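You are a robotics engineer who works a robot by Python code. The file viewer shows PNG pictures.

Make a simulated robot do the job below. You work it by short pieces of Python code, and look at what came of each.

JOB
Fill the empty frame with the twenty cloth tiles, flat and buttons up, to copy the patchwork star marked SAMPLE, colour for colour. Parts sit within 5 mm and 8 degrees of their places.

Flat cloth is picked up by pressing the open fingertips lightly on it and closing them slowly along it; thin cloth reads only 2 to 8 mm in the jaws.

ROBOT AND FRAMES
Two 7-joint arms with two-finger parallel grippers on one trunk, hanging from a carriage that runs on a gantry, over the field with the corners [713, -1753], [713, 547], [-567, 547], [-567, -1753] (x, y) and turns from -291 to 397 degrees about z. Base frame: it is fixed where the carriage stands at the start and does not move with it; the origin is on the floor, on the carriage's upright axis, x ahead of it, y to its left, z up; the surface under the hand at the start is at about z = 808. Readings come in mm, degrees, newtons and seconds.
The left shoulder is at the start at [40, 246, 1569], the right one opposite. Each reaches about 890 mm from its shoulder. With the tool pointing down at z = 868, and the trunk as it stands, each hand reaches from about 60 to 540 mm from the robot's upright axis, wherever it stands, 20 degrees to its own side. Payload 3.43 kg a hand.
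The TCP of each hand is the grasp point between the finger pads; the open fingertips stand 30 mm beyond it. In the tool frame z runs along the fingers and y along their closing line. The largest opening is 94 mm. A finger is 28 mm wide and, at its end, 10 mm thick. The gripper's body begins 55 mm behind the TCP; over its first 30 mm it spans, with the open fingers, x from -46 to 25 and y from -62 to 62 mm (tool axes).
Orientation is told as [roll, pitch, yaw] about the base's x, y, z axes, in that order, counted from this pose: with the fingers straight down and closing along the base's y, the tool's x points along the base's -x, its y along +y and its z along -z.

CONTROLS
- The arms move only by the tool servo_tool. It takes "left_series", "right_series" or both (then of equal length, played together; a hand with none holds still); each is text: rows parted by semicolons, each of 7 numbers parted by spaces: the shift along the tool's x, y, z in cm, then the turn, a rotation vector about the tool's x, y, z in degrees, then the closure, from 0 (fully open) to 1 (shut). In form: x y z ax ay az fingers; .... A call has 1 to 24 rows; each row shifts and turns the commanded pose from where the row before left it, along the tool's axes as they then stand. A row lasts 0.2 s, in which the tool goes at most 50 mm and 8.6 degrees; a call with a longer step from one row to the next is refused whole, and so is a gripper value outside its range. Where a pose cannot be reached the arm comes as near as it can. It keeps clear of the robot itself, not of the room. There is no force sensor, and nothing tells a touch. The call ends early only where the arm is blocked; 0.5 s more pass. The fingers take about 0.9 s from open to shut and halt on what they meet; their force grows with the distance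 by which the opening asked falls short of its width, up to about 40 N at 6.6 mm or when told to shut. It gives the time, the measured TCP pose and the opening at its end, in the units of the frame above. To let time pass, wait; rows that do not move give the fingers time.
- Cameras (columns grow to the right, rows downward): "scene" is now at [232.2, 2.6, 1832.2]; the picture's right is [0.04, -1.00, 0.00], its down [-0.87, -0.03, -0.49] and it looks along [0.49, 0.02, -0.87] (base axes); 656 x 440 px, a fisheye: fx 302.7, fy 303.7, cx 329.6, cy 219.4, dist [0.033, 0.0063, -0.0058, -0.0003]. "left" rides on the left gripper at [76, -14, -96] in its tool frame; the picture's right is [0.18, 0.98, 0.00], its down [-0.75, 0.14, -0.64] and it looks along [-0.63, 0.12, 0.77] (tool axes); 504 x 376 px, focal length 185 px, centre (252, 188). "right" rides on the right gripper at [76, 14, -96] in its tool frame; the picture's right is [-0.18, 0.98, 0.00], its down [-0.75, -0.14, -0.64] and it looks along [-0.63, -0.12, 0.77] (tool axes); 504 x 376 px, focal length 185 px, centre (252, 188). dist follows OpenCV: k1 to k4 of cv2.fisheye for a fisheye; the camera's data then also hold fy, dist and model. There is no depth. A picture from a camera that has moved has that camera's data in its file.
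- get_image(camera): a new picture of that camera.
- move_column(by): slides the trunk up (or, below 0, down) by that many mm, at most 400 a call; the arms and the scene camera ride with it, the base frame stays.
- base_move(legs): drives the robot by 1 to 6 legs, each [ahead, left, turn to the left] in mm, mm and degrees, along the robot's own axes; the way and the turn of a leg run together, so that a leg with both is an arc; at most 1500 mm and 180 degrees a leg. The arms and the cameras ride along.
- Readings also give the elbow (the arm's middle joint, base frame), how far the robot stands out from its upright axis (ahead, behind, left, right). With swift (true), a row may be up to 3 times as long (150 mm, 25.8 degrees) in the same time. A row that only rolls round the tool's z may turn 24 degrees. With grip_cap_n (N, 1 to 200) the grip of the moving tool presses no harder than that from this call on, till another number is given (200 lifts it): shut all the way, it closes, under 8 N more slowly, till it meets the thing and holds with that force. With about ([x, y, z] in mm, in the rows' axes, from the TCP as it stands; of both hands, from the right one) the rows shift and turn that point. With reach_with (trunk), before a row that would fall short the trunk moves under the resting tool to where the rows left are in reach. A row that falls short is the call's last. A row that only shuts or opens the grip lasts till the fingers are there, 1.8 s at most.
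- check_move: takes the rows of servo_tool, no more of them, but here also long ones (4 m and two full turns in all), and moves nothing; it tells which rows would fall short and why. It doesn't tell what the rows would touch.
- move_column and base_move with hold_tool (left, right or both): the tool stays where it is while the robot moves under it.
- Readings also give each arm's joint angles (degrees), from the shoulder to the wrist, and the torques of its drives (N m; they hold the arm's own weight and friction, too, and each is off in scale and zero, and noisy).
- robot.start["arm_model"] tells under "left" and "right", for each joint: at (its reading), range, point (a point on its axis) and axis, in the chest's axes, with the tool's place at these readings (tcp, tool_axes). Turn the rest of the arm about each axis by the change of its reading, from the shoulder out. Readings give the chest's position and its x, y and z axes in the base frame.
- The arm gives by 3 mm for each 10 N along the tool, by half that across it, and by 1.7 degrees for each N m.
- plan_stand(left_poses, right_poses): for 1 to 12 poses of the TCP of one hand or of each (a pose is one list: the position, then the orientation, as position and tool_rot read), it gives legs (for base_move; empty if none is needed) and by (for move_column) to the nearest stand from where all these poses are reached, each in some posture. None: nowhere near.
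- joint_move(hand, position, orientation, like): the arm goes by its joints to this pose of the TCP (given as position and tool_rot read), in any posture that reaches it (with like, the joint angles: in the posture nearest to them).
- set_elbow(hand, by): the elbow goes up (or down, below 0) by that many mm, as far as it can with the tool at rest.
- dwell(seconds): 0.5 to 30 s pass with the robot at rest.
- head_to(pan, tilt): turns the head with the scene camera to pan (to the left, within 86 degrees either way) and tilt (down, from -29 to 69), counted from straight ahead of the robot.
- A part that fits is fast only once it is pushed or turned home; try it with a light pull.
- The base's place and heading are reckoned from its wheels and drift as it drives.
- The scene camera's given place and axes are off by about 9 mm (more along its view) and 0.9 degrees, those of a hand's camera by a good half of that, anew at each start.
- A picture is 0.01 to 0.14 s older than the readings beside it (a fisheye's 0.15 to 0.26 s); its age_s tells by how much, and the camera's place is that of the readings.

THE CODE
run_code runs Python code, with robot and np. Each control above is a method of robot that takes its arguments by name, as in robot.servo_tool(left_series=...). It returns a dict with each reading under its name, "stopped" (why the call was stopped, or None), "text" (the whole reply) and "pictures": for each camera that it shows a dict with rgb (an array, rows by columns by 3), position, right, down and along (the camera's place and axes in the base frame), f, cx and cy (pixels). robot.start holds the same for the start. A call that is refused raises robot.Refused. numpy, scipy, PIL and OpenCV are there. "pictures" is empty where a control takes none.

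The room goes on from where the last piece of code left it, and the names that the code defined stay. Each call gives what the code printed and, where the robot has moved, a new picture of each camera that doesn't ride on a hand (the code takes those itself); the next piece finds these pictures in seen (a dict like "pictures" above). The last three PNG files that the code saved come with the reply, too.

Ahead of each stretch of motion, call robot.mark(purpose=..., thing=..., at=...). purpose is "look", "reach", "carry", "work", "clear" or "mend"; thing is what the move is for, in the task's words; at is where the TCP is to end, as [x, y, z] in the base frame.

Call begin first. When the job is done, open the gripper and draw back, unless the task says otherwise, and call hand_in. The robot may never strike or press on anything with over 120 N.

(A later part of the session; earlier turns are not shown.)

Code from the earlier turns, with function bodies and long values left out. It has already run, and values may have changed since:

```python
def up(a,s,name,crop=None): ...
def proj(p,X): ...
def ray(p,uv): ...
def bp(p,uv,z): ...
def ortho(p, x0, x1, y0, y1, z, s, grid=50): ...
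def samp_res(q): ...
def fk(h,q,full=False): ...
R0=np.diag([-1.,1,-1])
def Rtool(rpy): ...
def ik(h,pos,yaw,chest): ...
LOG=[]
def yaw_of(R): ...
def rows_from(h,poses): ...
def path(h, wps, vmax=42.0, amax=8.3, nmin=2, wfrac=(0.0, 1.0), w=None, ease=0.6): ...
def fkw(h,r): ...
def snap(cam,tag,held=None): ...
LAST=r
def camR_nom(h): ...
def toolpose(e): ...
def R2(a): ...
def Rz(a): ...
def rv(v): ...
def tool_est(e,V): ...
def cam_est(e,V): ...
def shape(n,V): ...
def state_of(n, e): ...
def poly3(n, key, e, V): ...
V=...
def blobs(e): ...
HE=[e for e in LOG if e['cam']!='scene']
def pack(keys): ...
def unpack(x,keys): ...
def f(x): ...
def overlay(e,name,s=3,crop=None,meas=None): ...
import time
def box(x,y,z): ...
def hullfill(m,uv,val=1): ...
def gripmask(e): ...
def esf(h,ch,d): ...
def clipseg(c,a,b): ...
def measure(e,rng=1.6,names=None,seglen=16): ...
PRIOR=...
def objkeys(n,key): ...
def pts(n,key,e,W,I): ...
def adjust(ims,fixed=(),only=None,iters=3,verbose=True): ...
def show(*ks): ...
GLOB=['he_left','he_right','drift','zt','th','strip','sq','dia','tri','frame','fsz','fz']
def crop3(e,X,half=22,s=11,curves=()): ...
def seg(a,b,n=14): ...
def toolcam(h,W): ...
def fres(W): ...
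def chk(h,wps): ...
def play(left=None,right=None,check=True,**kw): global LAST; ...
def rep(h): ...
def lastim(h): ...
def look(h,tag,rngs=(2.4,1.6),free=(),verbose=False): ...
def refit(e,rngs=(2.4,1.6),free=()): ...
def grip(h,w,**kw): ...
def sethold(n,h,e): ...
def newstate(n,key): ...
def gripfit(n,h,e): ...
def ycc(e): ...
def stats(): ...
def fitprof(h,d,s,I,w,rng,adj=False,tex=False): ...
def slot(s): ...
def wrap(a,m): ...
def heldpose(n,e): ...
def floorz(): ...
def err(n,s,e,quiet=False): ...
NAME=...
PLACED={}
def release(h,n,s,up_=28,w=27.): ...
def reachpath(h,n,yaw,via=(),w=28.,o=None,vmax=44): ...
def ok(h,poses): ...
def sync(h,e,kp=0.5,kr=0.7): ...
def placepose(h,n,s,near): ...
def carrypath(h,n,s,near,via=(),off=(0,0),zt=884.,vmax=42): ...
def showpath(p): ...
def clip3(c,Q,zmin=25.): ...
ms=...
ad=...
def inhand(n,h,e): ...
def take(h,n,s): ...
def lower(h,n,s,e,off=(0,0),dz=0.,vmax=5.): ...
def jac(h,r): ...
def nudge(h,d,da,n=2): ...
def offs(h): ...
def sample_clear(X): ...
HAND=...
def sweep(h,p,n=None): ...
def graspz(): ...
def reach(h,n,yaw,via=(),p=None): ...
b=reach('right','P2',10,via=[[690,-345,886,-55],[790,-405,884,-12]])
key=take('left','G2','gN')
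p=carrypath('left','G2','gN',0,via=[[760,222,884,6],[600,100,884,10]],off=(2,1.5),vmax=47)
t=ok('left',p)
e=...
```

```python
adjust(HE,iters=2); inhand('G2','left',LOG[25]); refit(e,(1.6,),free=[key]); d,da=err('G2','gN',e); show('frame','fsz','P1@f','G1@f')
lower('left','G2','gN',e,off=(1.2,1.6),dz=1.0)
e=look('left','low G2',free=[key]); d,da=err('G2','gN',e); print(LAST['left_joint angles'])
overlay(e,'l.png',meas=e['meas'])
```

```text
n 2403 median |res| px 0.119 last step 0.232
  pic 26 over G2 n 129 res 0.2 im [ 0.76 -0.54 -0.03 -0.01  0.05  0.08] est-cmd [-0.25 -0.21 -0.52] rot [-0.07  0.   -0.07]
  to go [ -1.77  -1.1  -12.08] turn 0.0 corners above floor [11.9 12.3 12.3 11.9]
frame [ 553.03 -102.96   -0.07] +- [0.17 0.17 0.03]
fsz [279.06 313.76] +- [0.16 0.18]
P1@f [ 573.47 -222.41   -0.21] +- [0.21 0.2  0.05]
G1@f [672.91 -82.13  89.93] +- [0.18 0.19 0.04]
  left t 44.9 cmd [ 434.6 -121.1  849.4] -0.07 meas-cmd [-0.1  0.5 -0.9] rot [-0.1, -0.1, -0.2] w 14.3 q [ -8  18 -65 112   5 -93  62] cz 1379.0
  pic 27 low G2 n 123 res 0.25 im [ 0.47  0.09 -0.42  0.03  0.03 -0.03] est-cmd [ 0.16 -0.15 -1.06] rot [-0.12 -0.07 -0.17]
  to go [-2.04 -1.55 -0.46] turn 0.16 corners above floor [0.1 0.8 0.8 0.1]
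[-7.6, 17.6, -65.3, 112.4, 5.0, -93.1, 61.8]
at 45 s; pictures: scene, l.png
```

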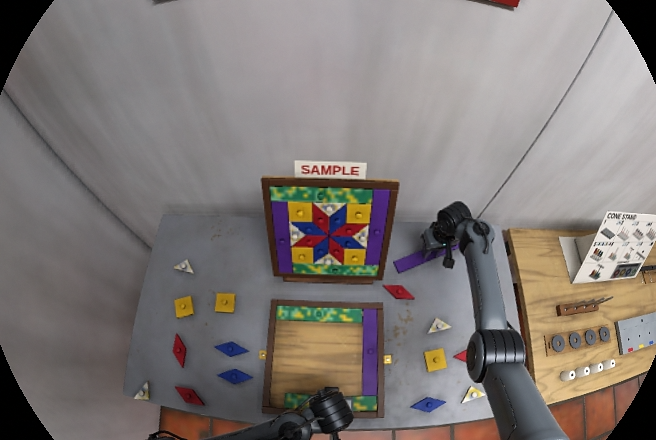

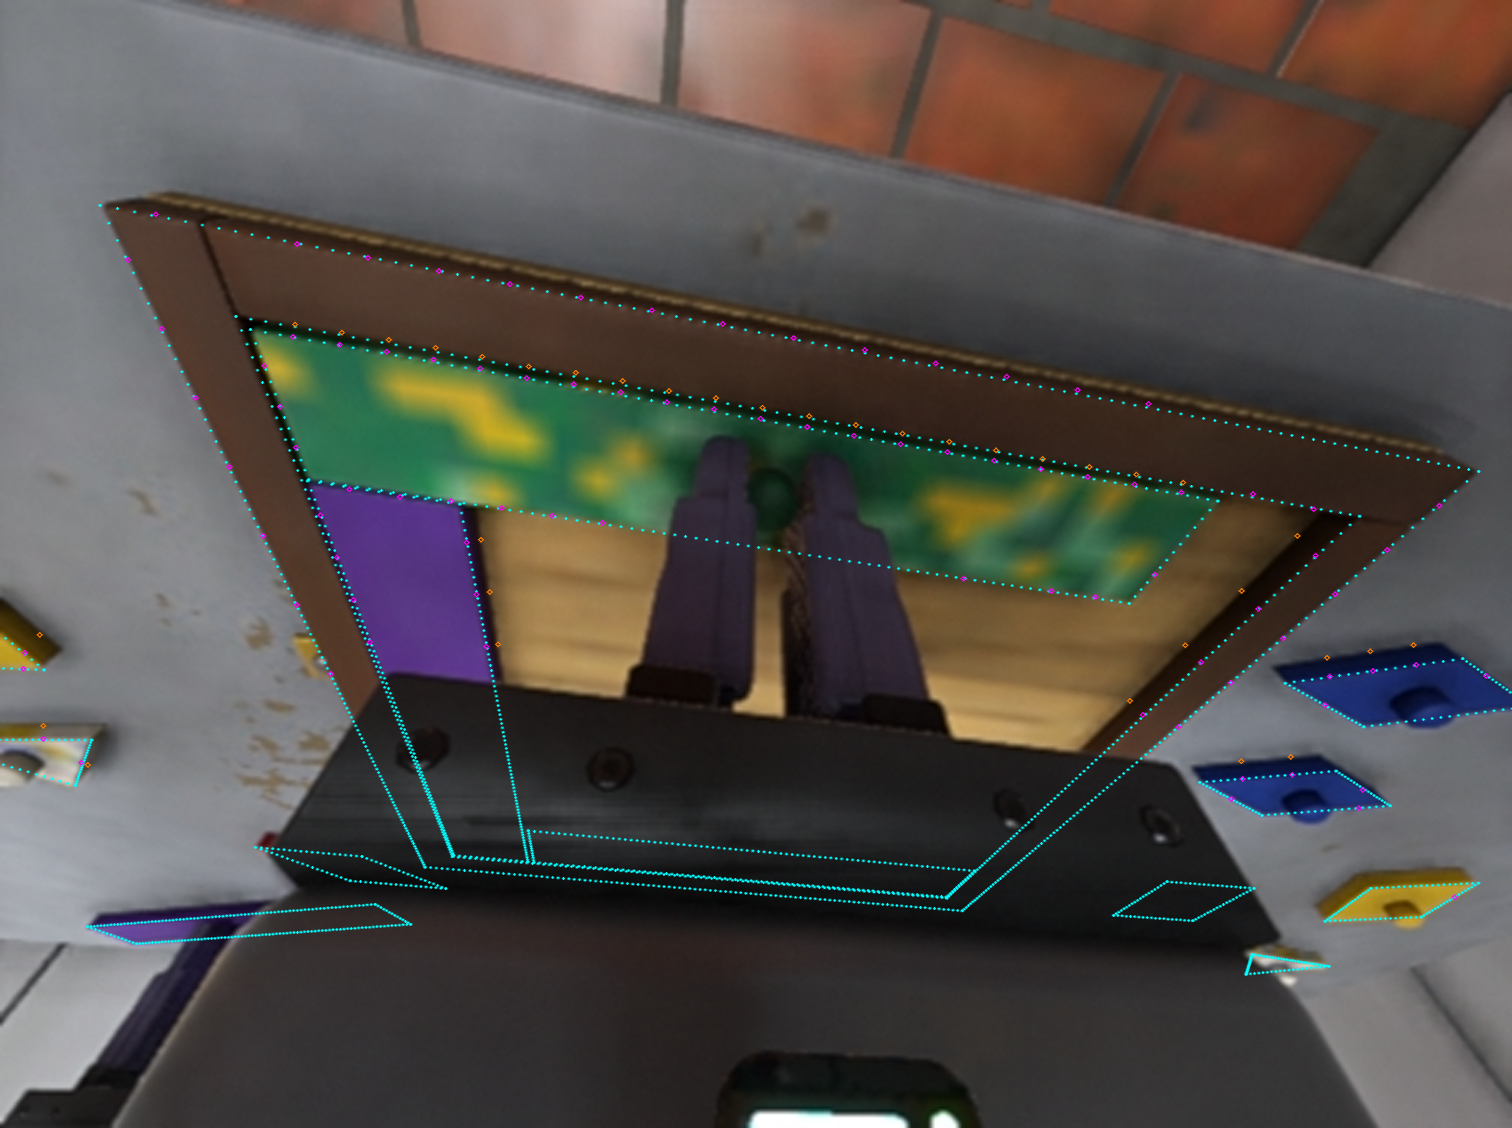

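```python
ms=ms.replace("""        N=len(top)
        for i in range(N):""","""        N=len(top); low=held and bot[:,2].mean()<V['zt'][0]+17
        if '@f' in key:
            fo,fi=poly3('Fo','Fo',e,V)[0],poly3('Fi','Fi',e,V)[0]; mo=np.zeros_like(gm); mi=np.zeros_like(gm)
            hullfill(mo,proj(c,clip3(c,fo))); hullfill(mi,proj(c,clip3(c,fi))); nb|=mo&(1-mi)
        for i in range(N):""").replace("wmode=='both' and not adj","wmode=='both' and not adj and not low")
exec(ms)
V[key]=PRIOR[key][0].copy(); refit(e,(1.6,),free=[key]); d,da=err('G2','gN',e)
nudge('left',d+[0,0,0.1],da,2)
e=look('left','set G2',free=[key]); d,da=err('G2','gN',e); print(LAST['left_joint angles'])
if np.abs(d[:2]).max()<0.8 and abs(da)<0.35 and d[2]>-1.2:
    e=release('left','G2','gN'); sync('left',e)
overlay(e,'l.png',meas=e['meas'])
```

```text
pic 27 low G2 n 100 res 0.17 im [ 0.36  0.02 -0.37  0.02  0.02 -0.04] est-cmd [ 0.05 -0.21 -1.01] rot [-0.12 -0.08 -0.19]
  to go [-1.66 -1.4  -0.5 ] turn 0.15 corners above floor [0.3 0.7 0.7 0.3]
  left t 45.7 cmd [ 432.9 -122.5  849. ] 0.08 meas-cmd [ 0.2 -0.  -1. ] rot [-0.1, -0.1, -0.2] w 14.3 q [ -8  18 -66 112   5 -93  62] cz 1379.0
  pic 28 set G2 n 89 res 0.23 im [ 0.12  0.28 -0.74 -0.03  0.01 -0.02] est-cmd [ 1.01  0.09 -0.77] rot [-0.06 -0.07 -0.32]
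  to go [-1.08 -0.73 -0.39] turn 0.44 corners above floor [-0.1  0.9  0.9 -0.1]
[-7.5, 17.6, -65.6, 112.3, 5.0, -93.2, 62.1]
at 46 s; pictures: scene, l.png
```

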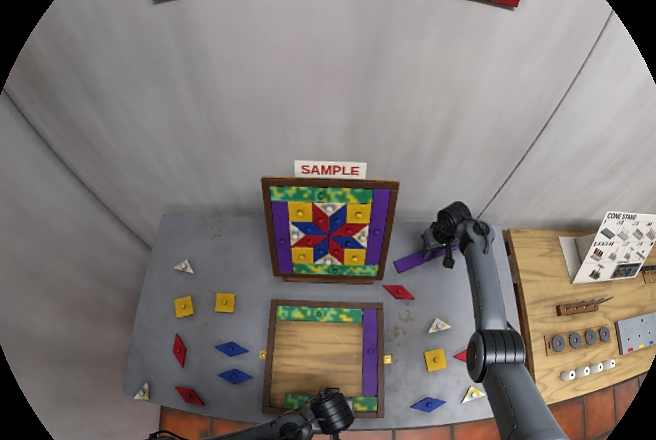

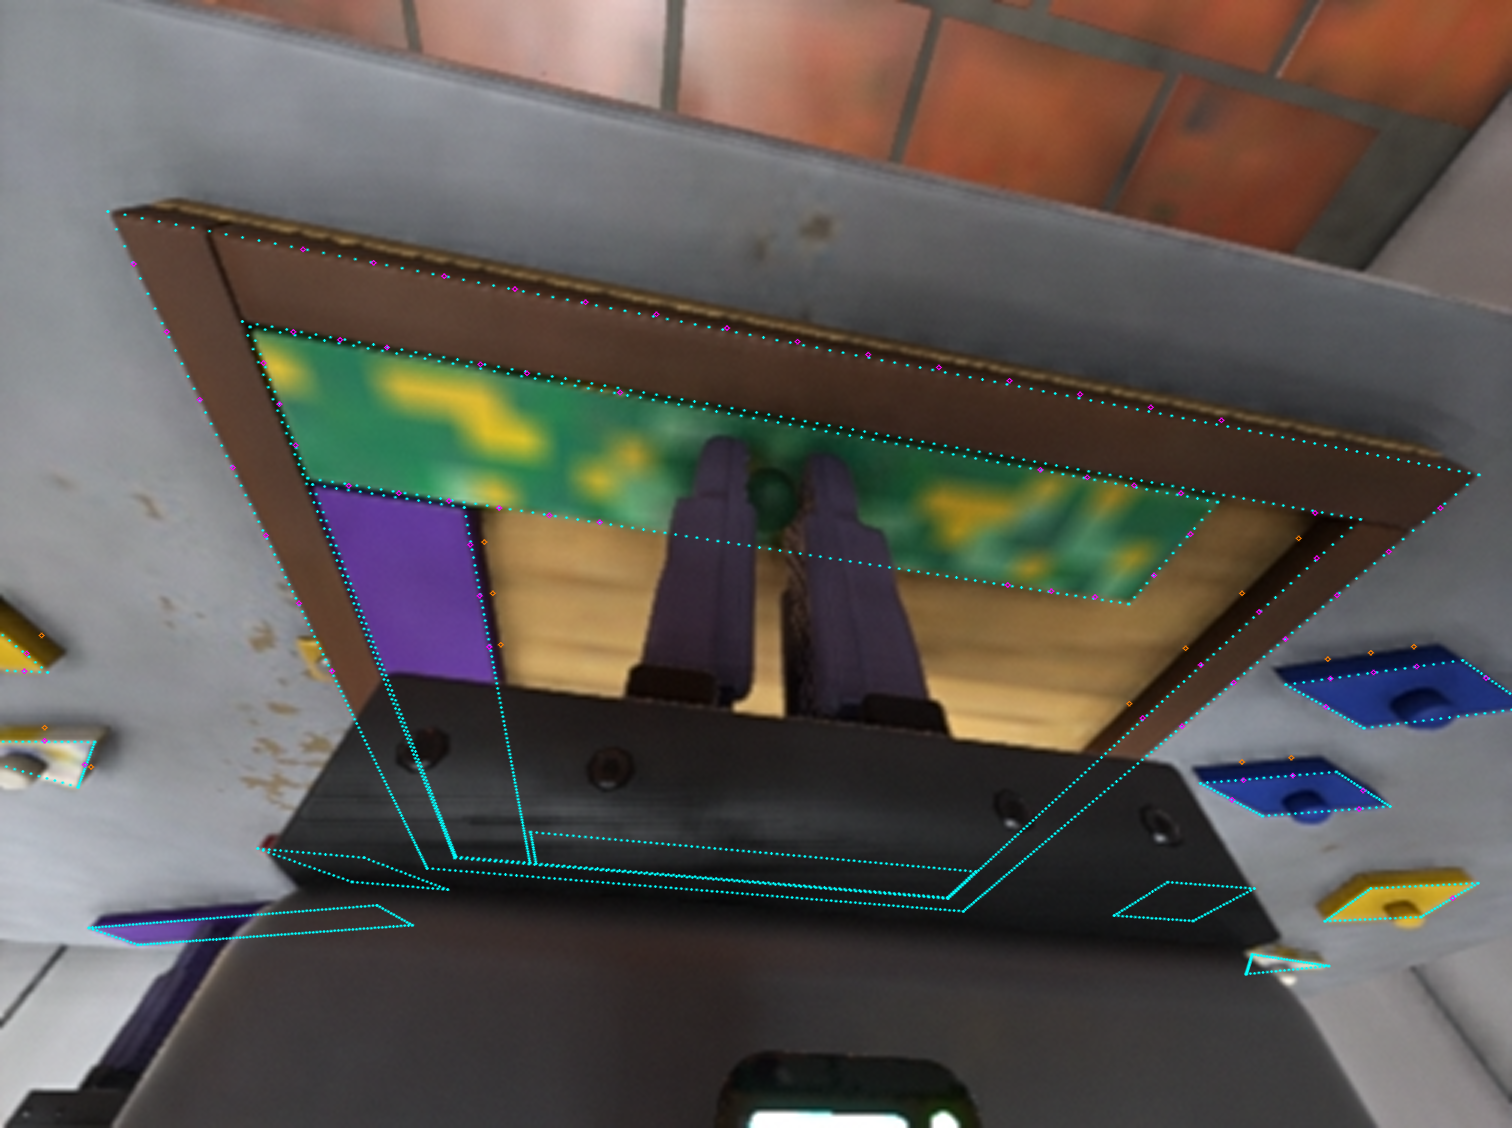

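```python
nudge('left',d+[0,0,0.2],da,1)
e=look('left','set G2',free=[key]); d,da=err('G2','gN',e); print(LAST['left_joint angles'])
if np.abs(d[:2]).max()<0.8 and abs(da)<0.4 and d[2]>-1.2:
    e=release('left','G2','gN'); sync('left',e)
overlay(e,'l.png',meas=e['meas'])
```

```text
left t 46.5 cmd [ 431.8 -123.2  848.8] 0.53 meas-cmd [ 1.1  0.8 -1.8] rot [-0.1, -0.1, 0.0] w 14.3 q [ -7  18 -66 112   5 -93  63] cz 1379.0
  pic 29 set G2 n 100 res 0.21 im [ 0.2   0.24  0.46 -0.03 -0.06 -0.03] est-cmd [ 1.14  0.79 -0.6 ] rot [-0.07 -0.2  -0.57]
  to go [-0.28 -0.67 -0.36] turn 0.36 corners above floor [-0.2  0.8  0.9 -0.1]
[-7.3, 17.8, -66.0, 112.3, 5.1, -93.1, 62.6]
  left t 48.1 cmd [ 431.8 -123.2  876.8] 0.53 meas-cmd [-1.  -1.5 -1.9] rot [-0.1, -0.3, 0.5] w 27.1 q [ -6  18 -67 117   6 -98  64] cz 1379.0
  pic 30 left G2 n 79 res 0.19 im [-0.06  0.16  0.48  0.08  0.05  0.05] est-cmd [-1.44 -1.21 -1.02] rot [-0.03 -0.2  -0.  ]
  moved on release [-0.08 -0.14  0.21] off its aim [0.21 0.53] -0.15 n 7
at 48 s; pictures: scene, l.png
```

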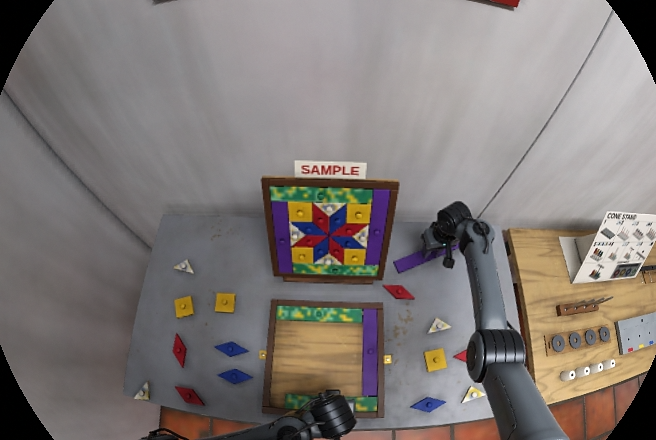

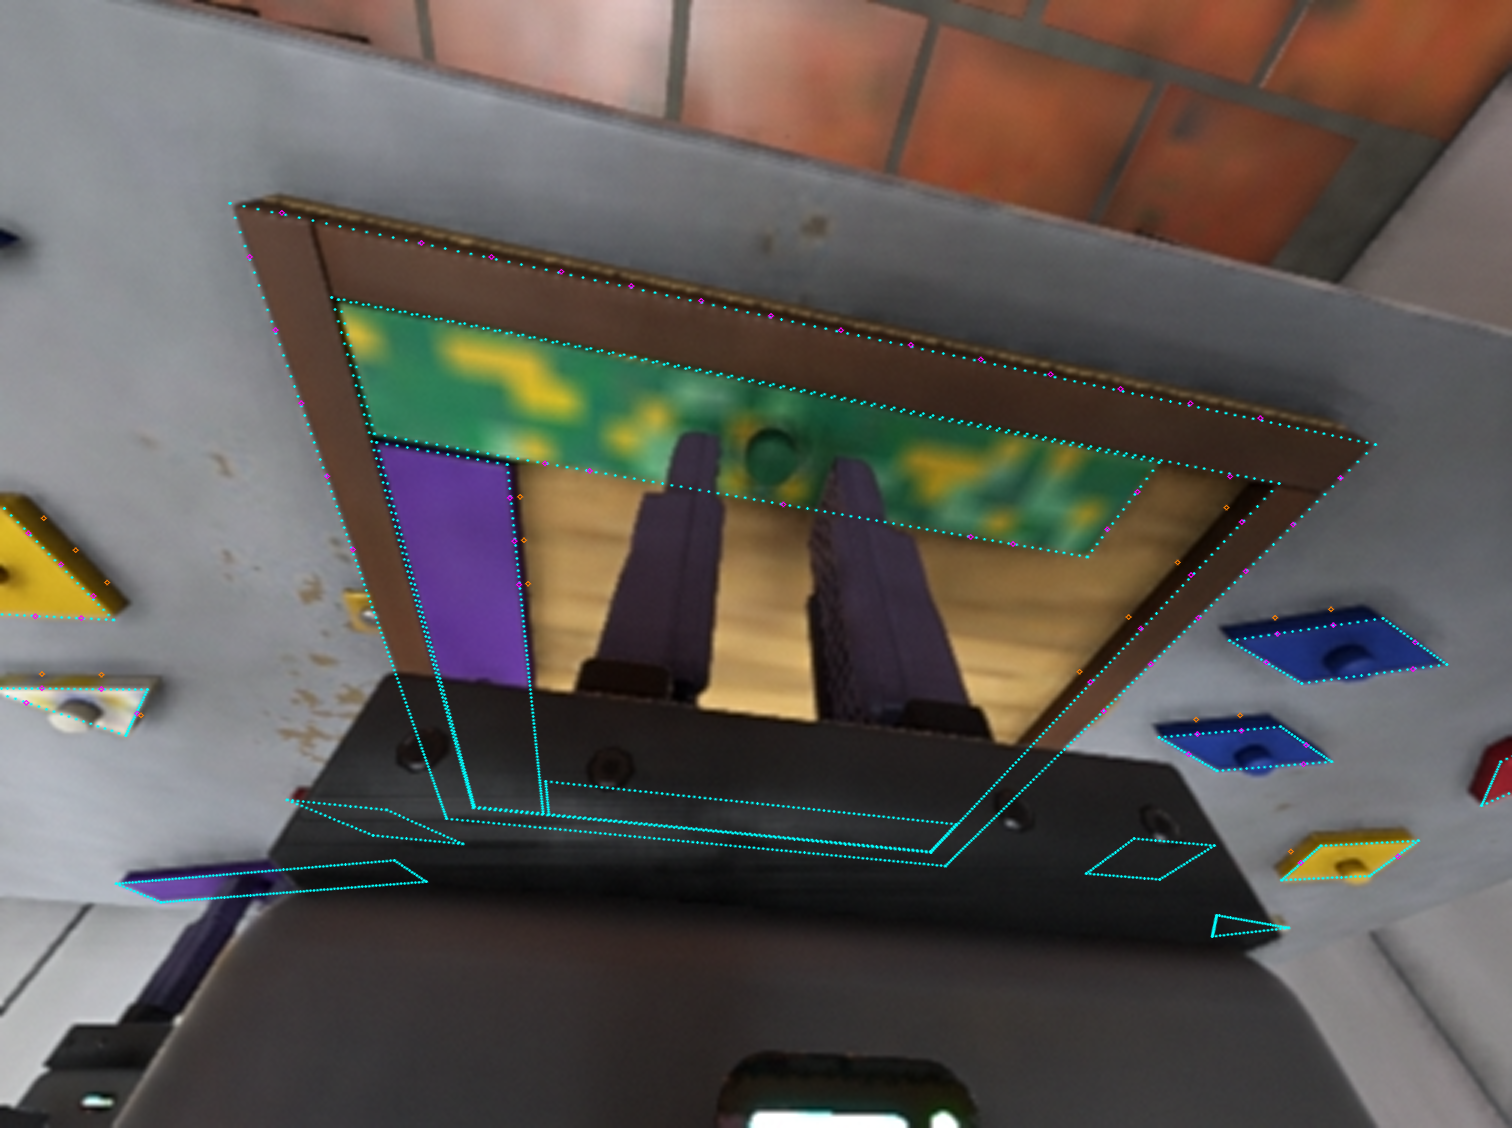

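```python
g=V['S2']; p=path('left',[[520,60,884,14],[g[0]-14,g[1]-26,880,30],[g[0],g[1],868,30]],vmax=46,w=28)
print(ok('left',p))
robot.mark(purpose='reach',thing=NAME['S'],at=[*g[:2].round(1).tolist(),841.])
play(left=p); a=look('left','above S2',free=['S2']); sync('left',a)
key=take('right','P2','pL')
p=carrypath('right','P2','pL',-100,via=[[735,-400,885,-12],[610,-250,885,-56]],off=(1.2,-1.5),vmax=47); showpath(p); print(len(p),ok('right',p),sweep('right',p,'P2'))
```

```text
every row is in reach
  left t 52.0 cmd [664.5 323.4 868. ] 30.0 meas-cmd [ 1.  -1.1 -0.3] rot [0.2, 0.3, 29.8] w 27.1 q [  0   2  24  97  14 -98  -8] cz 1379.0
  pic 31 above S2 n 53 res 0.11 im [-0.57 -0.04 -0.21 -0.04  0.03  0.07] est-cmd [ 1.16 -1.67 -0.53] rot [-0.02  0.39 -0.13]
  right t 53.2 cmd [ 866.2 -414.2  841. ] 10.0 meas-cmd [-1.2  1.7  0.4] rot [-0.1, 0.0, 10.1] w 14.3 q [ 35   9   0  46 -38 -78  22] cz 1379.0
  pic 32 grip P2 n 55 res 0.06 im [-0.   -0.   -0.1  -0.01 -0.01 -0.  ] est-cmd [-1.26  1.25  1.1 ] rot [-0.13 -0.04  0.13]
  shift on closing [0.38 1.38 0.21] in hand [  1.48  -0.02 -77.18 -33.08   0.13   0.02] n 55
[[ 865.3 -413.6  848.    10.1    0. ]
 [ 864.2 -413.4  856.8   10.1    0. ]
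 [ 858.9 -412.9  868.4    9.1    0. ]
 [ 847.1 -411.7  876.7    6.6    0. ]
 [ 826.3 -410.   880.     3.2    0. ]
 [ 795.7 -407.6  882.8   -1.3    0. ]
 [ 761.  -404.1  884.5   -6.9    0. ]
 [ 731.3 -399.1  885.   -12.9    0. ]
 [ 706.3 -387.1  885.   -19.5    0. ]
 [ 682.2 -366.1  885.   -26.9    0. ]
 [ 659.6 -338.   885.   -34.8    0. ]
 [ 639.  -305.6  885.   -42.9    0. ]
 [ 620.6 -271.6  885.   -50.9    0. ]
 [ 604.7 -238.2  885.   -58.7    0. ]
 [ 590.3 -198.4  884.9  -66.8    0. ]
 [ 577.4 -154.3  884.7  -74.9    0. ]
 [ 566.2 -110.5  884.3  -82.5    0. ]
 [ 556.6  -71.   883.8  -89.1    0. ]
 [ 548.8  -38.4  883.1  -94.4    0. ]
 [ 542.7  -14.   882.4  -98.3    0. ]
 [ 538.     3.   880.8 -101.1    0. ]
 [ 535.    13.8  875.3 -102.8    0. ]
 [ 534.3   16.2  868.8 -102.9    0. ]
 [ 534.1   16.8  862.2 -102.9    0. ]]
24 every row is in reach 24.0
at 53 s; pictures: scene
```

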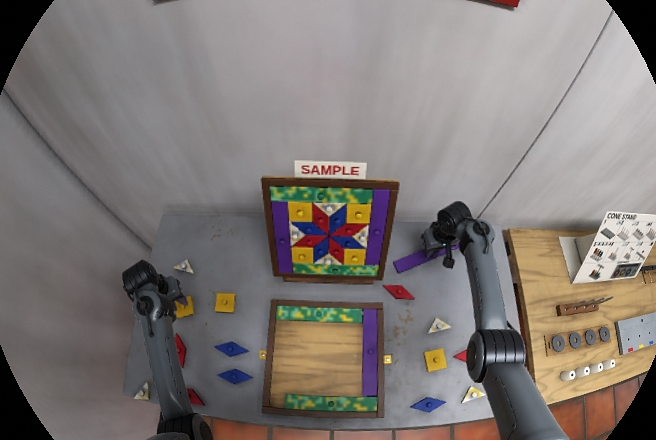

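```python
play(right=p); e=look('right','over P2',rngs=(3.,2.,1.6),free=[key])
adjust(HE,iters=2); inhand('P2','right',LOG[32]); refit(e,(1.6,),free=[key]); show(key,'frame','fsz','G1@f','G2@f','P1@f','he_right'); d,da=err('P2','pL',e); overlay(e,'r.png',meas=e['meas'])
def gaps(n,e,q=None):
    # least gaps from the held (or placed) tile to the rim and each placed neighbour
    top=poly3(n,state_of(n,e),e,V)[0][:,:2] if q is None else q; out={}
    def sep(A,B):
        best=-1e9
        for P_,Q_ in((A,B),(B,A)):
            for i in range(len(P_)):
                ed=P_[(i+1)%len(P_)]-P_[i]; nr=np.array([ed[1],-ed[0]])/np.linalg.norm(ed); best=max(best,((Q_-P_[i])@nr).min())
        return best
    f=V['frame']; loc=(top-f[:2])@R2(f[2]); a=V['fsz'][0]/2
    for nm,v in(('rimF',a-loc[:,0].max()),('rimN',a+loc[:,0].min()),('rimL',a-loc[:,1].max()),('rimR',a+loc[:,1].min())):
        if v<6: out[nm]=round(float(v),1)
    for k in PLACED:
        if k==n: continue
        v=sep(top,poly3(k,k+'@f',e,V)[0][:,:2])
        if v<4.5: out[k]=round(float(v),1)
    return out
print(gaps('P2',e))
```

```text
right t 58.4 cmd [534.1  16.8 862.2] -102.88 meas-cmd [0.5 1.4 0.8] rot [-0.3, 0.1, -102.7] w 14.3 q [  4  -6 -61  88   6 -96 158] cz 1378.5
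  pic 33 over P2 n 117 res 0.36 im [-0.09 -0.58 -0.58  0.08  0.02 -0.01] est-cmd [-0.07 -0.03  0.59] rot [0.21 0.3  0.09]
n 3000 median |res| px 0.131 last step 0.117
  pic 33 over P2 n 116 res 0.31 im [-0.13 -0.65 -0.55  0.07 -0.01 -0.04] est-cmd [-0.11 -0.1   0.62] rot [0.2  0.27 0.06]
P2@hr [  1.66   0.   -77.19 -33.22   0.01  -0.03] +- [0.14 0.2  0.06 0.11 0.1  0.22]
frame [ 553.1  -102.91   -0.07] +- [0.15 0.14 0.03]
fsz [278.99 313.69] +- [0.14 0.15]
G1@f [672.87 -82.08  89.95] +- [0.16 0.18 0.04]
G2@f [ 433.41 -122.87   89.77] +- [0.27 0.34 0.1 ]
P1@f [ 573.51 -222.45   -0.21] +- [0.2  0.17 0.04]
he_right [-1.38  2.91  4.5  -0.15 -0.36  0.32  0.03] +- [0.21 0.15 0.16 0.03 0.04 0.04 0.16]
  to go [ -0.81   1.69 -13.03] turn -0.05 corners above floor [13.5 12.4 12.5 13.7]
{'rimN': 1.5, 'rimL': 2.1, 'G1': 2.0, 'G2': 0.5}
at 58 s; pictures: scene, r.png
```

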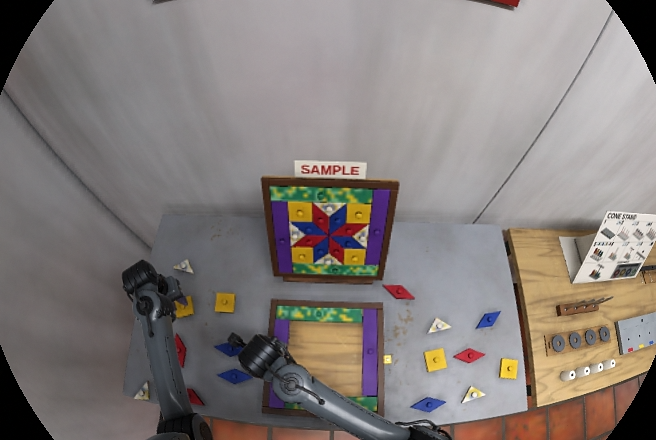

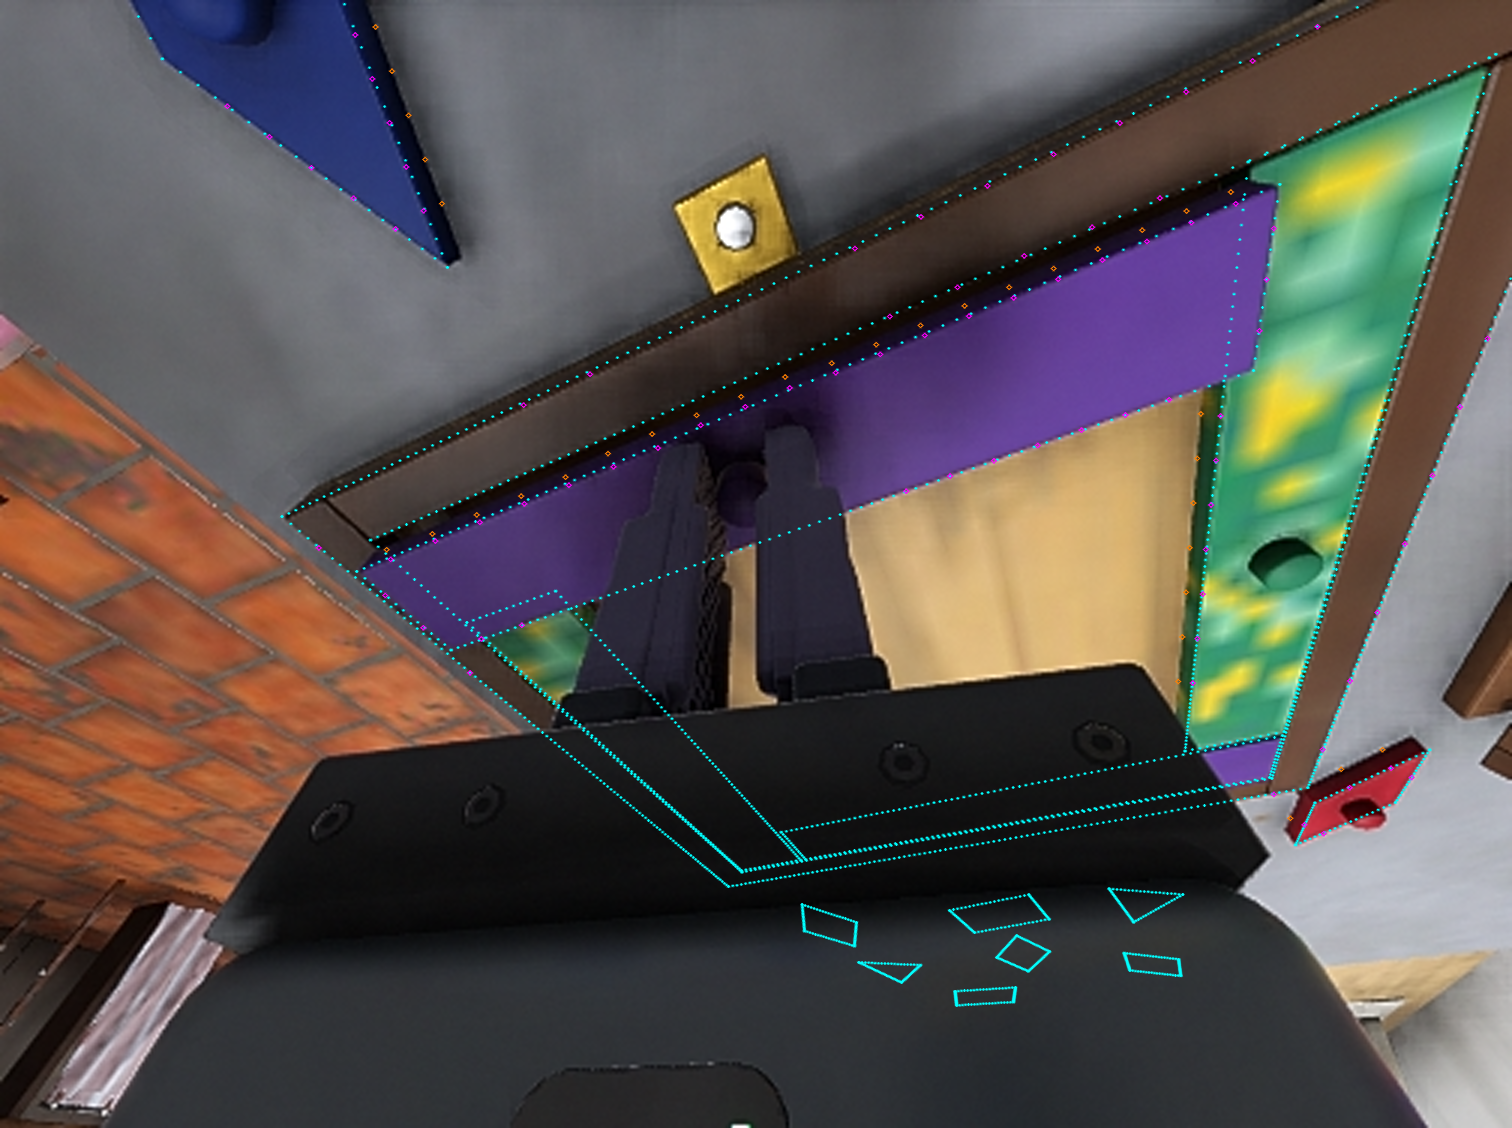

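```python
ms=ms.replace("""                    sig=np.hypot(0.12,q)""","""                    vr=Xm-c['position']; ph=np.arctan2(abs(vr@nrm),abs(vr[2])); kf=np.cos(ph)+np.sin(ph)-1; ez=np.array([0,0,1.])
                    bv0=-0.29*(nrm+ez) if facing else -kf*(np.cos(ph)*nrm+np.sin(ph)*ez); bv1=-kf*(np.cos(ph)*nrm-np.sin(ph)*ez)
                    sig=np.hypot(0.12,q)""").replace("which=0,uv=","which=0,bv=bv0,uv=").replace("which=1,uv=","which=1,bv=bv1,uv=")
exec(ms)
ad=ad.replace("np.array([m['which'] for m in ms]))","np.array([m['which'] for m in ms]),np.array([m['bv'] for m in ms]))"); exec(ad)
def pts(n,key,e,W,I):
    top,bot=poly3(n,key,e,W); i,t,wh,bv=I; N=len(top); A=np.stack([top,bot])
    return A[wh,i]*(1-t[:,None])+A[wh,(i+1)%N]*t[:,None]+bv*W['bev'][wh+(2 if n[0]=='F' else 0)][:,None]
def objkeys(n,key):
    if n[0]=='F': return ['frame','fsz','fz','zt','bev']
    sk={'G':'strip','P':'strip','S':'sq','R':'dia','B':'dia','T':'tri'}[n[0]]
    return [key,sk,'th','bev']+([] if '@h' in key else ['zt']+(['fz'] if '@f' in key else []))
V['bev']=np.array([.5,.5,.5,.5]); PRIOR['bev']=([.5]*4,[1.]*4)
SAVE=dict(PRIOR)
for k in('strip','sq','dia','tri','th'): PRIOR.pop(k)
PRIOR['fz']=([8.,16.],[.5,.5])
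GRIPS={'G1':('left',LOG[11]),'P1':('right',LOG[19]),'G2':('left',LOG[25]),'P2':('right',LOG[32])}
def regrip():
    for n,(h,e_) in GRIPS.items():
        k=n+'@h'+h[0]; v=V[k].copy(); inhand(n,h,e_); V[k]=v
t0=time.time()
for e_ in HE: e_['meas']=measure(e_,1.6)
for it in range(3): adjust(HE,iters=2); regrip()
stats(); show(*GLOB,'bev','fing','G1@f','G2@f','P1@f',key); print(time.time()-t0)
d,da=err('P2','pL',e); print(gaps('P2',e))
```

```text
n 2843 median |res| px 0.132 last step 0.104
n 2843 median |res| px 0.124 last step 0.02
n 2843 median |res| px 0.123 last step 0.006
left 1675 med 0.128 rms 0.273
right 1168 med 0.117 rms 0.263
he_left [ 1.11 -2.78  3.01  0.44 -0.24  0.07  0.22] +- [0.23 0.16 0.18 0.02 0.04 0.03 0.18]
he_right [-1.29  2.86  4.47 -0.15 -0.38  0.33  0.08] +- [0.21 0.15 0.2  0.03 0.04 0.04 0.17]
drift [-0.25 -0.44  0.03] +- [0.49 0.67 0.06]
zt [800.62] +- [0.24]
th [8.04] +- [0.19]
strip [236.43  38.49] +- [0.26 0.15]
sq [56.46] +- [0.12]
dia [103.99  42.69] +- [0.4  0.17]
tri [78.91 39.03] +- [0.47 0.26]
frame [ 553.11 -102.83   -0.07] +- [0.16 0.15 0.03]
fsz [279.01 314.05] +- [0.27 0.29]
fz [ 7.32 16.37] +- [0.26 0.2 ]
bev [-0.09 -0.25  0.47  0.73] +- [0.25 0.35 0.44 0.5 ]
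fing [13.58 30.22  0.8 ] +- [0.15 0.28 0.14]
G1@f [673.13 -82.51  89.93] +- [0.21 0.32 0.04]
G2@f [ 433.57 -122.45   89.75] +- [0.31 0.4  0.1 ]
P1@f [ 573.14 -222.69   -0.19] +- [0.36 0.21 0.05]
P2@hr [  1.68  -0.12 -77.14 -33.23   0.07   0.03] +- [0.2  0.23 0.08 0.14 0.11 0.22]
15.236007928848267
  to go [ -0.8    1.65 -13.45] turn -0.15 corners above floor [13.8 12.9 13.  14. ]
{'rimN': 1.5, 'rimL': 1.9, 'G1': 2.3, 'G2': 0.0}
at 58 s; pictures: none, as the robot has not moved
```

```python
for k in('strip','sq','dia','tri','th','fz'): PRIOR[k]=SAVE[k]
PRIOR['bev']=([.1,.1,.3,.3],[.2]*4)
adjust(HE,iters=2); regrip(); d,da=err('P2','pL',e); print(gaps('P2',e))
lower('right','P2','pL',e,off=(1.0,-0.6),dz=0.8)
e=look('right','low P2',free=[key]); d,da=err('P2','pL',e); print(gaps('P2',e),LAST['right_joint angles'],LOG[33]['r']['right_joint angles'])
overlay(e,'r.png',meas=e['meas'])
```

```text
n 2843 median |res| px 0.129 last step 0.025
  to go [ -0.82   1.67 -12.97] turn -0.15 corners above floor [13.4 12.4 12.6 13.5]
{'rimN': 1.5, 'rimL': 1.9, 'G1': 2.0, 'G2': 0.4}
  right t 59.5 cmd [534.3  17.8 850.1] -103.03 meas-cmd [-1.8  0.8  0.9] rot [-0.3, 0.1, -102.7] w 14.3 q [  4  -6 -61  86   6 -94 157] cz 1378.5
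  pic 34 low P2 n 88 res 0.24 im [ 0.85 -0.58  0.53  0.07 -0.09 -0.09] est-cmd [-1.32  0.14  1.02] rot [0.26 0.13 0.15]
  to go [ 0.44  0.83 -1.31] turn -0.64 corners above floor [0.6 1.8 2.  0.8]
{'rimN': 0.0, 'rimL': 0.1, 'G1': 3.2, 'G2': 0.2} [3.7, -6.5, -61.2, 86.5, 6.4, -93.9, 157.4] [3.8, -6.3, -61.1, 88.4, 6.2, -95.8, 157.5]
at 60 s; pictures: scene, r.png
```

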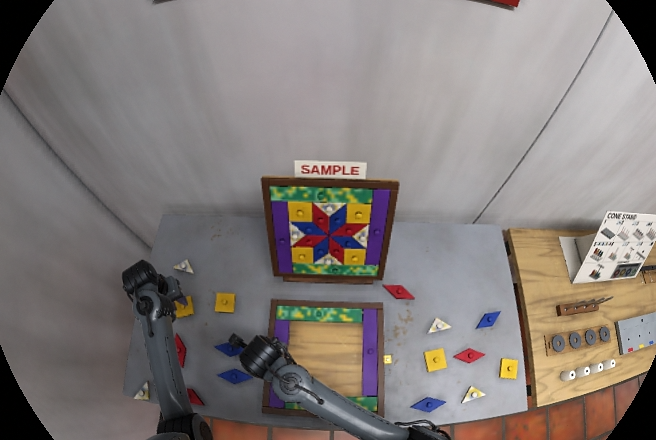

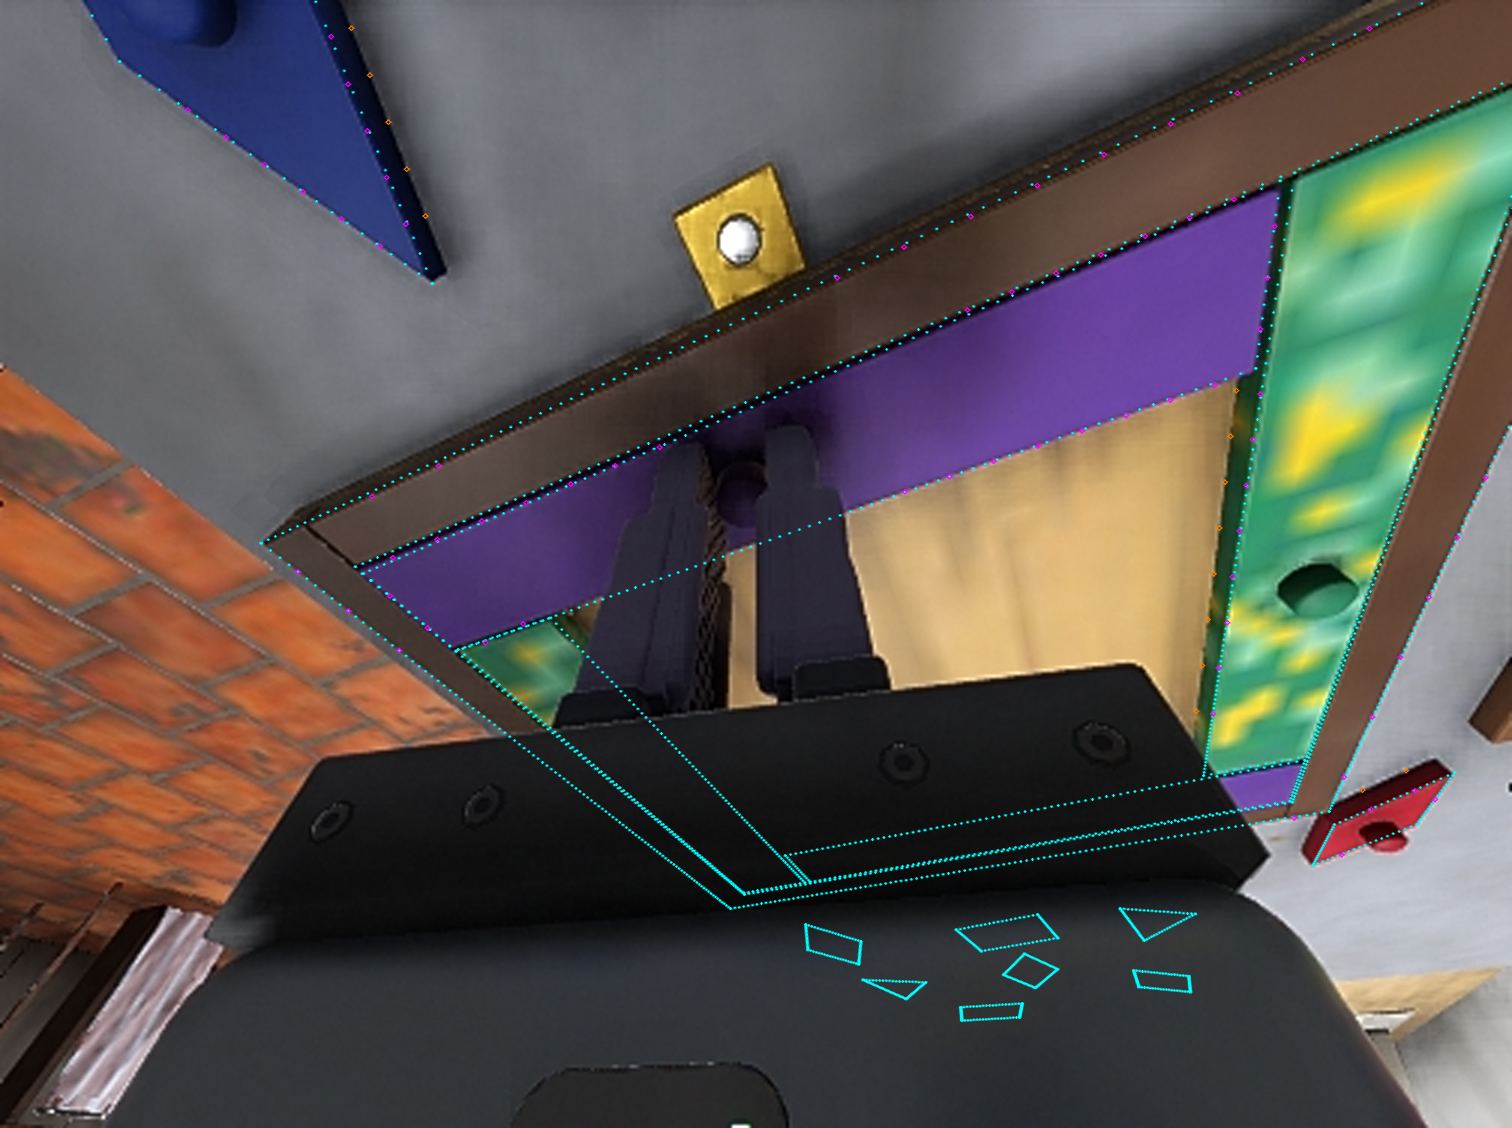

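```python
show(key)
nudge('right',d+[0.4,0,0.2],da,2)
e=look('right','set P2',free=[key]); d,da=err('P2','pL',e); print(gaps('P2',e),LAST['right_joint angles']); show(key)
if np.abs(d[:2]).max()<0.9 and abs(da)<0.45 and d[2]>-1.2:
    e=release('right','P2','pL'); sync('right',e); print(gaps('P2',e))
overlay(e,'r.png',meas=e['meas'])
```

```text
P2@hr [  2.16  -0.22 -76.55 -33.44   0.41   0.06] +- [0.15 0.21 0.06 0.11 0.11 0.22]
  right t 60.2 cmd [535.1  18.7 848.9] -103.67 meas-cmd [-2.3  0.4  0.9] rot [0.0, -0.1, -103.2] w 14.3 q [  4  -7 -62  86   7 -94 158] cz 1378.6
  pic 35 set P2 n 93 res 0.3 im [ 0.43 -1.21  0.01  0.15 -0.02 -0.02] est-cmd [-1.97 -0.45  1.16] rot [ 0.07 -0.01  0.37]
  to go [ 0.05  0.27 -0.32] turn 0.2 corners above floor [-0.1  0.7  0.7 -0.1]
{'rimN': 0.6, 'rimL': 0.4, 'G1': 2.9, 'G2': 2.5} [4.1, -6.6, -61.6, 86.0, 6.8, -93.8, 157.9]
P2@hr [  1.67  -0.19 -76.97 -33.47   0.18  -0.02] +- [0.15 0.2  0.08 0.1  0.1  0.21]
  right t 61.8 cmd [535.1  18.7 876.9] -103.67 meas-cmd [-0.  -0.4 -0.1] rot [0.0, 0.0, -103.7] w 27.0 q [  5  -6 -64  90  16 -98 152] cz 1378.4
  pic 36 left P2 n 66 res 0.11 im [-0.03 -0.55 -0.24  0.09 -0.01 -0.05] est-cmd [-0.42 -0.46  0.33] rot [ 0.06 -0.02 -0.18]
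  moved on release [-0.   -0.06  0.17] off its aim [-0.05 -0.33] -0.04 n 8
{'rimN': 0.6, 'rimL': 0.8, 'G1': 3.0, 'G2': 2.1}
at 62 s; pictures: scene, r.png
```

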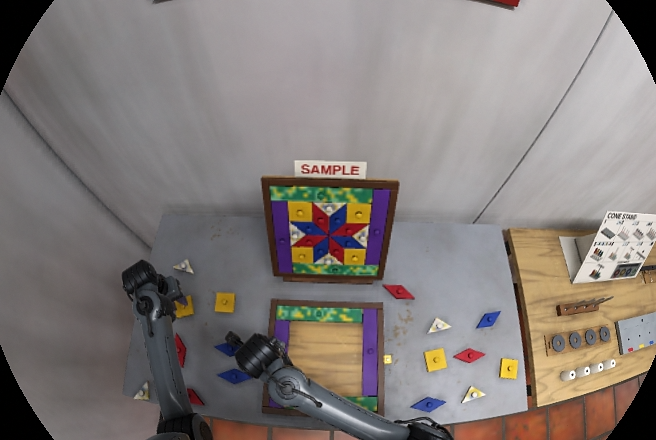

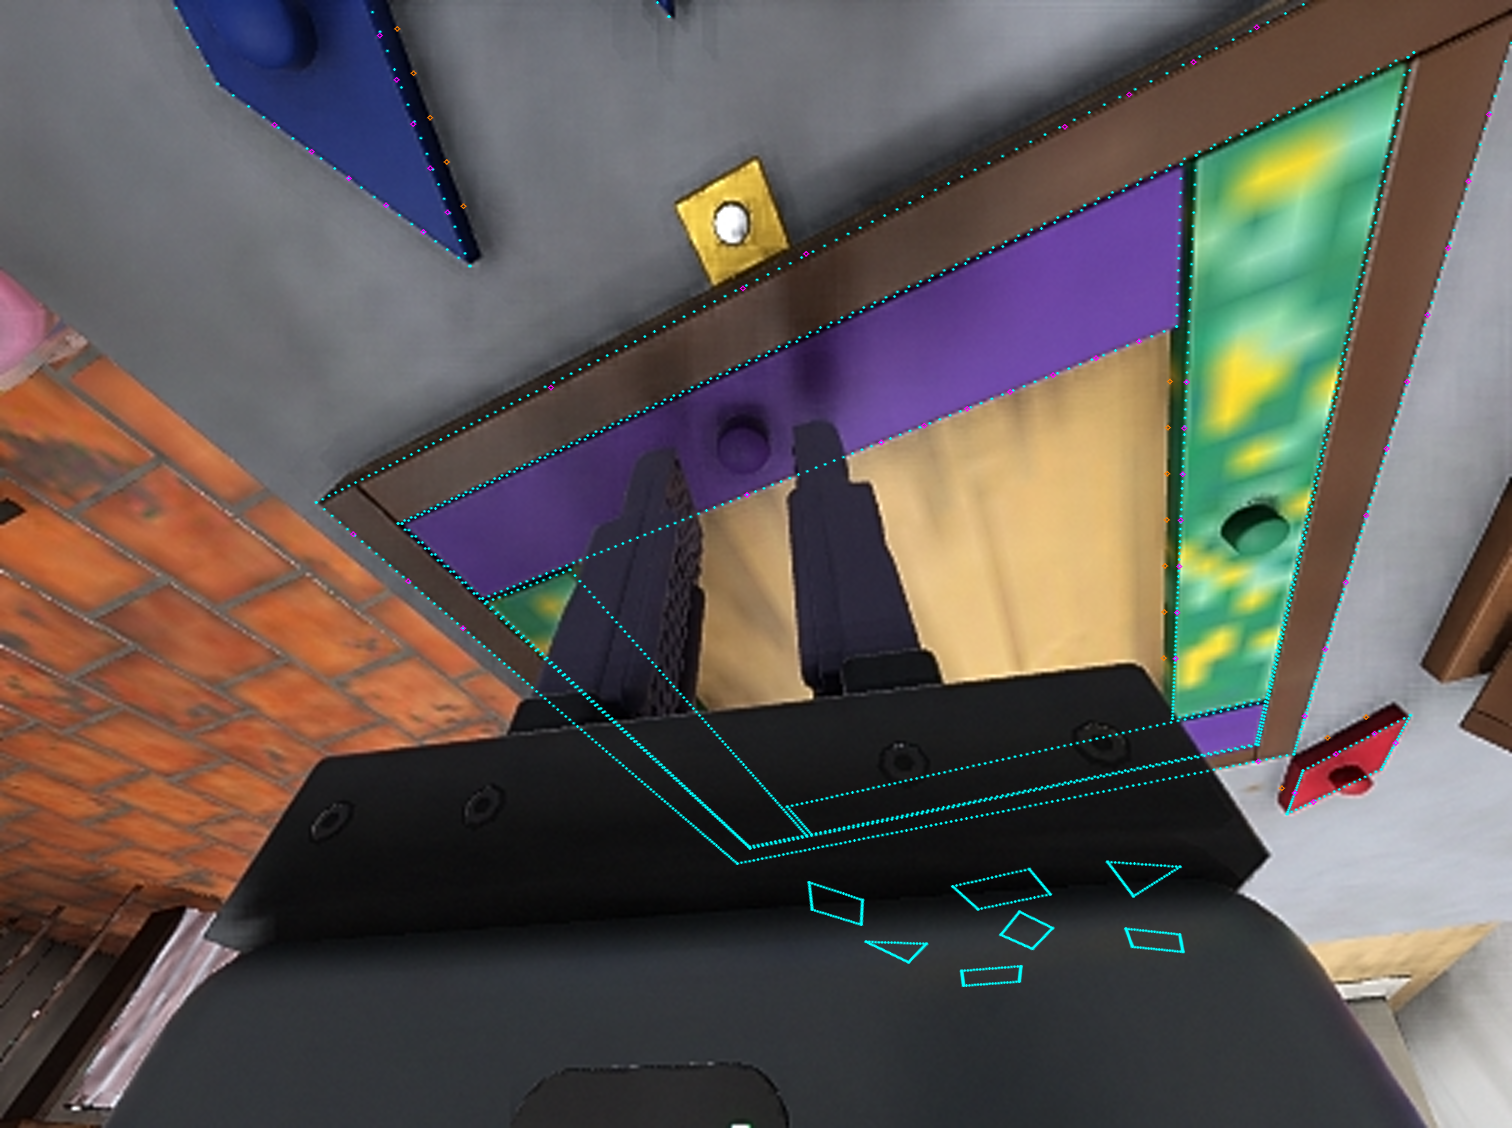

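```python
robot.mark(purpose='reach',thing=NAME['S'],at=[*V['S3'][:2].round(1).tolist(),841.])
r=robot.move_column(by=85,hold_tool='both'); LAST=r; print(r['stopped']); rep('left'); rep('right')
a=look('left','raised'); b=look('right','raised'); sync('left',a,.8,.8); sync('right',b,.8,.8)
g=V['S2']; pl_=path('left',[[g[0],g[1],graspz(),30]],nmin=4)
pr_=reachpath('right','S3',-45,via=[[540,-190,884,-72]]); print(len(pr_),ok('right',pr_),ok('left',pl_))
play(pl_,pr_)
def arrived(h,n):
    e=look(h,'at '+n,rngs=(3.,2.,1.6),free=[n]); P,R=tool_est(e,V)
    o=(R@R0).T@(P-np.r_[V[n][:2],graspz()]); print('  hand off the button',o.round(1),'tile',V[n].round(1),'n',sum(m['n']==n for m in e['meas'])); return e
a=arrived('left','S2'); b=arrived('right','S3')
overlay(a,'l.png',2,meas=a['meas']); overlay(b,'r.png',2,meas=b['meas'])
```

```text
None
  left t 63.6 cmd [665.1 322.6 867.7] 29.91 meas-cmd [ 0.3  0.1 -0.2] rot [0.2, 0.3, 29.8] w 27.1 q [  2   0  28  82  13 -84 -10] cz 1464.2
  right t 63.6 cmd [534.9  18.4 877.1] -103.79 meas-cmd [-0.2 -0.  -0.7] rot [0.0, -0.1, -103.7] w 27.0 q [  3  -9 -61  75  15 -84 150] cz 1464.2
  pic 37 raised n 53 res 0.07 im [ 0.19 -0.05 -0.45 -0.04  0.01  0.06] est-cmd [ 0.68 -0.42 -0.48] rot [ 0.02  0.06 -0.06]
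  pic 38 raised n 69 res 0.09 im [ 0.21 -0.76 -0.11  0.05  0.01 -0.01] est-cmd [-0.33 -0.35 -0.11] rot [-0.08  0.04  0.01]
18 every row is in reach every row is in reach
  left t 67.5 cmd [664.7 323.7 840.5] 30.0 meas-cmd [ 1.2 -2.   1.3] rot [0.0, -0.1, 29.8] w 27.1 q [  4  -1  29  77  12 -79 -11] cz 1464.5
  right t 67.5 cmd [ 545.7 -407.3  840.5] -45.0 meas-cmd [-1.2 -0.5 -1.1] rot [0.1, 0.0, -44.7] w 27.0 q [-22   6   9  99 -36 -74  74] cz 1464.5
  pic 39 at S2 n 51 res 0.23 im [-0.08  0.72 -0.11 -0.02  0.    0.08] est-cmd [ 1.04 -0.97  1.  ] rot [-0.   -0.1  -0.13]
  hand off the button [ 0.4 -1.3  1. ] tile [664.7 323.6  19.7] n 12
  pic 40 at S3 n 50 res 0.23 im [-0.18  0.14  0.22  0.04 -0.04  0.07] est-cmd [-1.42 -0.46 -0.5 ] rot [ 0.07 -0.14  0.29]
  hand off the button [-0.2 -1.5 -0.5] tile [ 545.4 -406.8    9. ] n 12
at 68 s; pictures: scene, l.png, r.png
```

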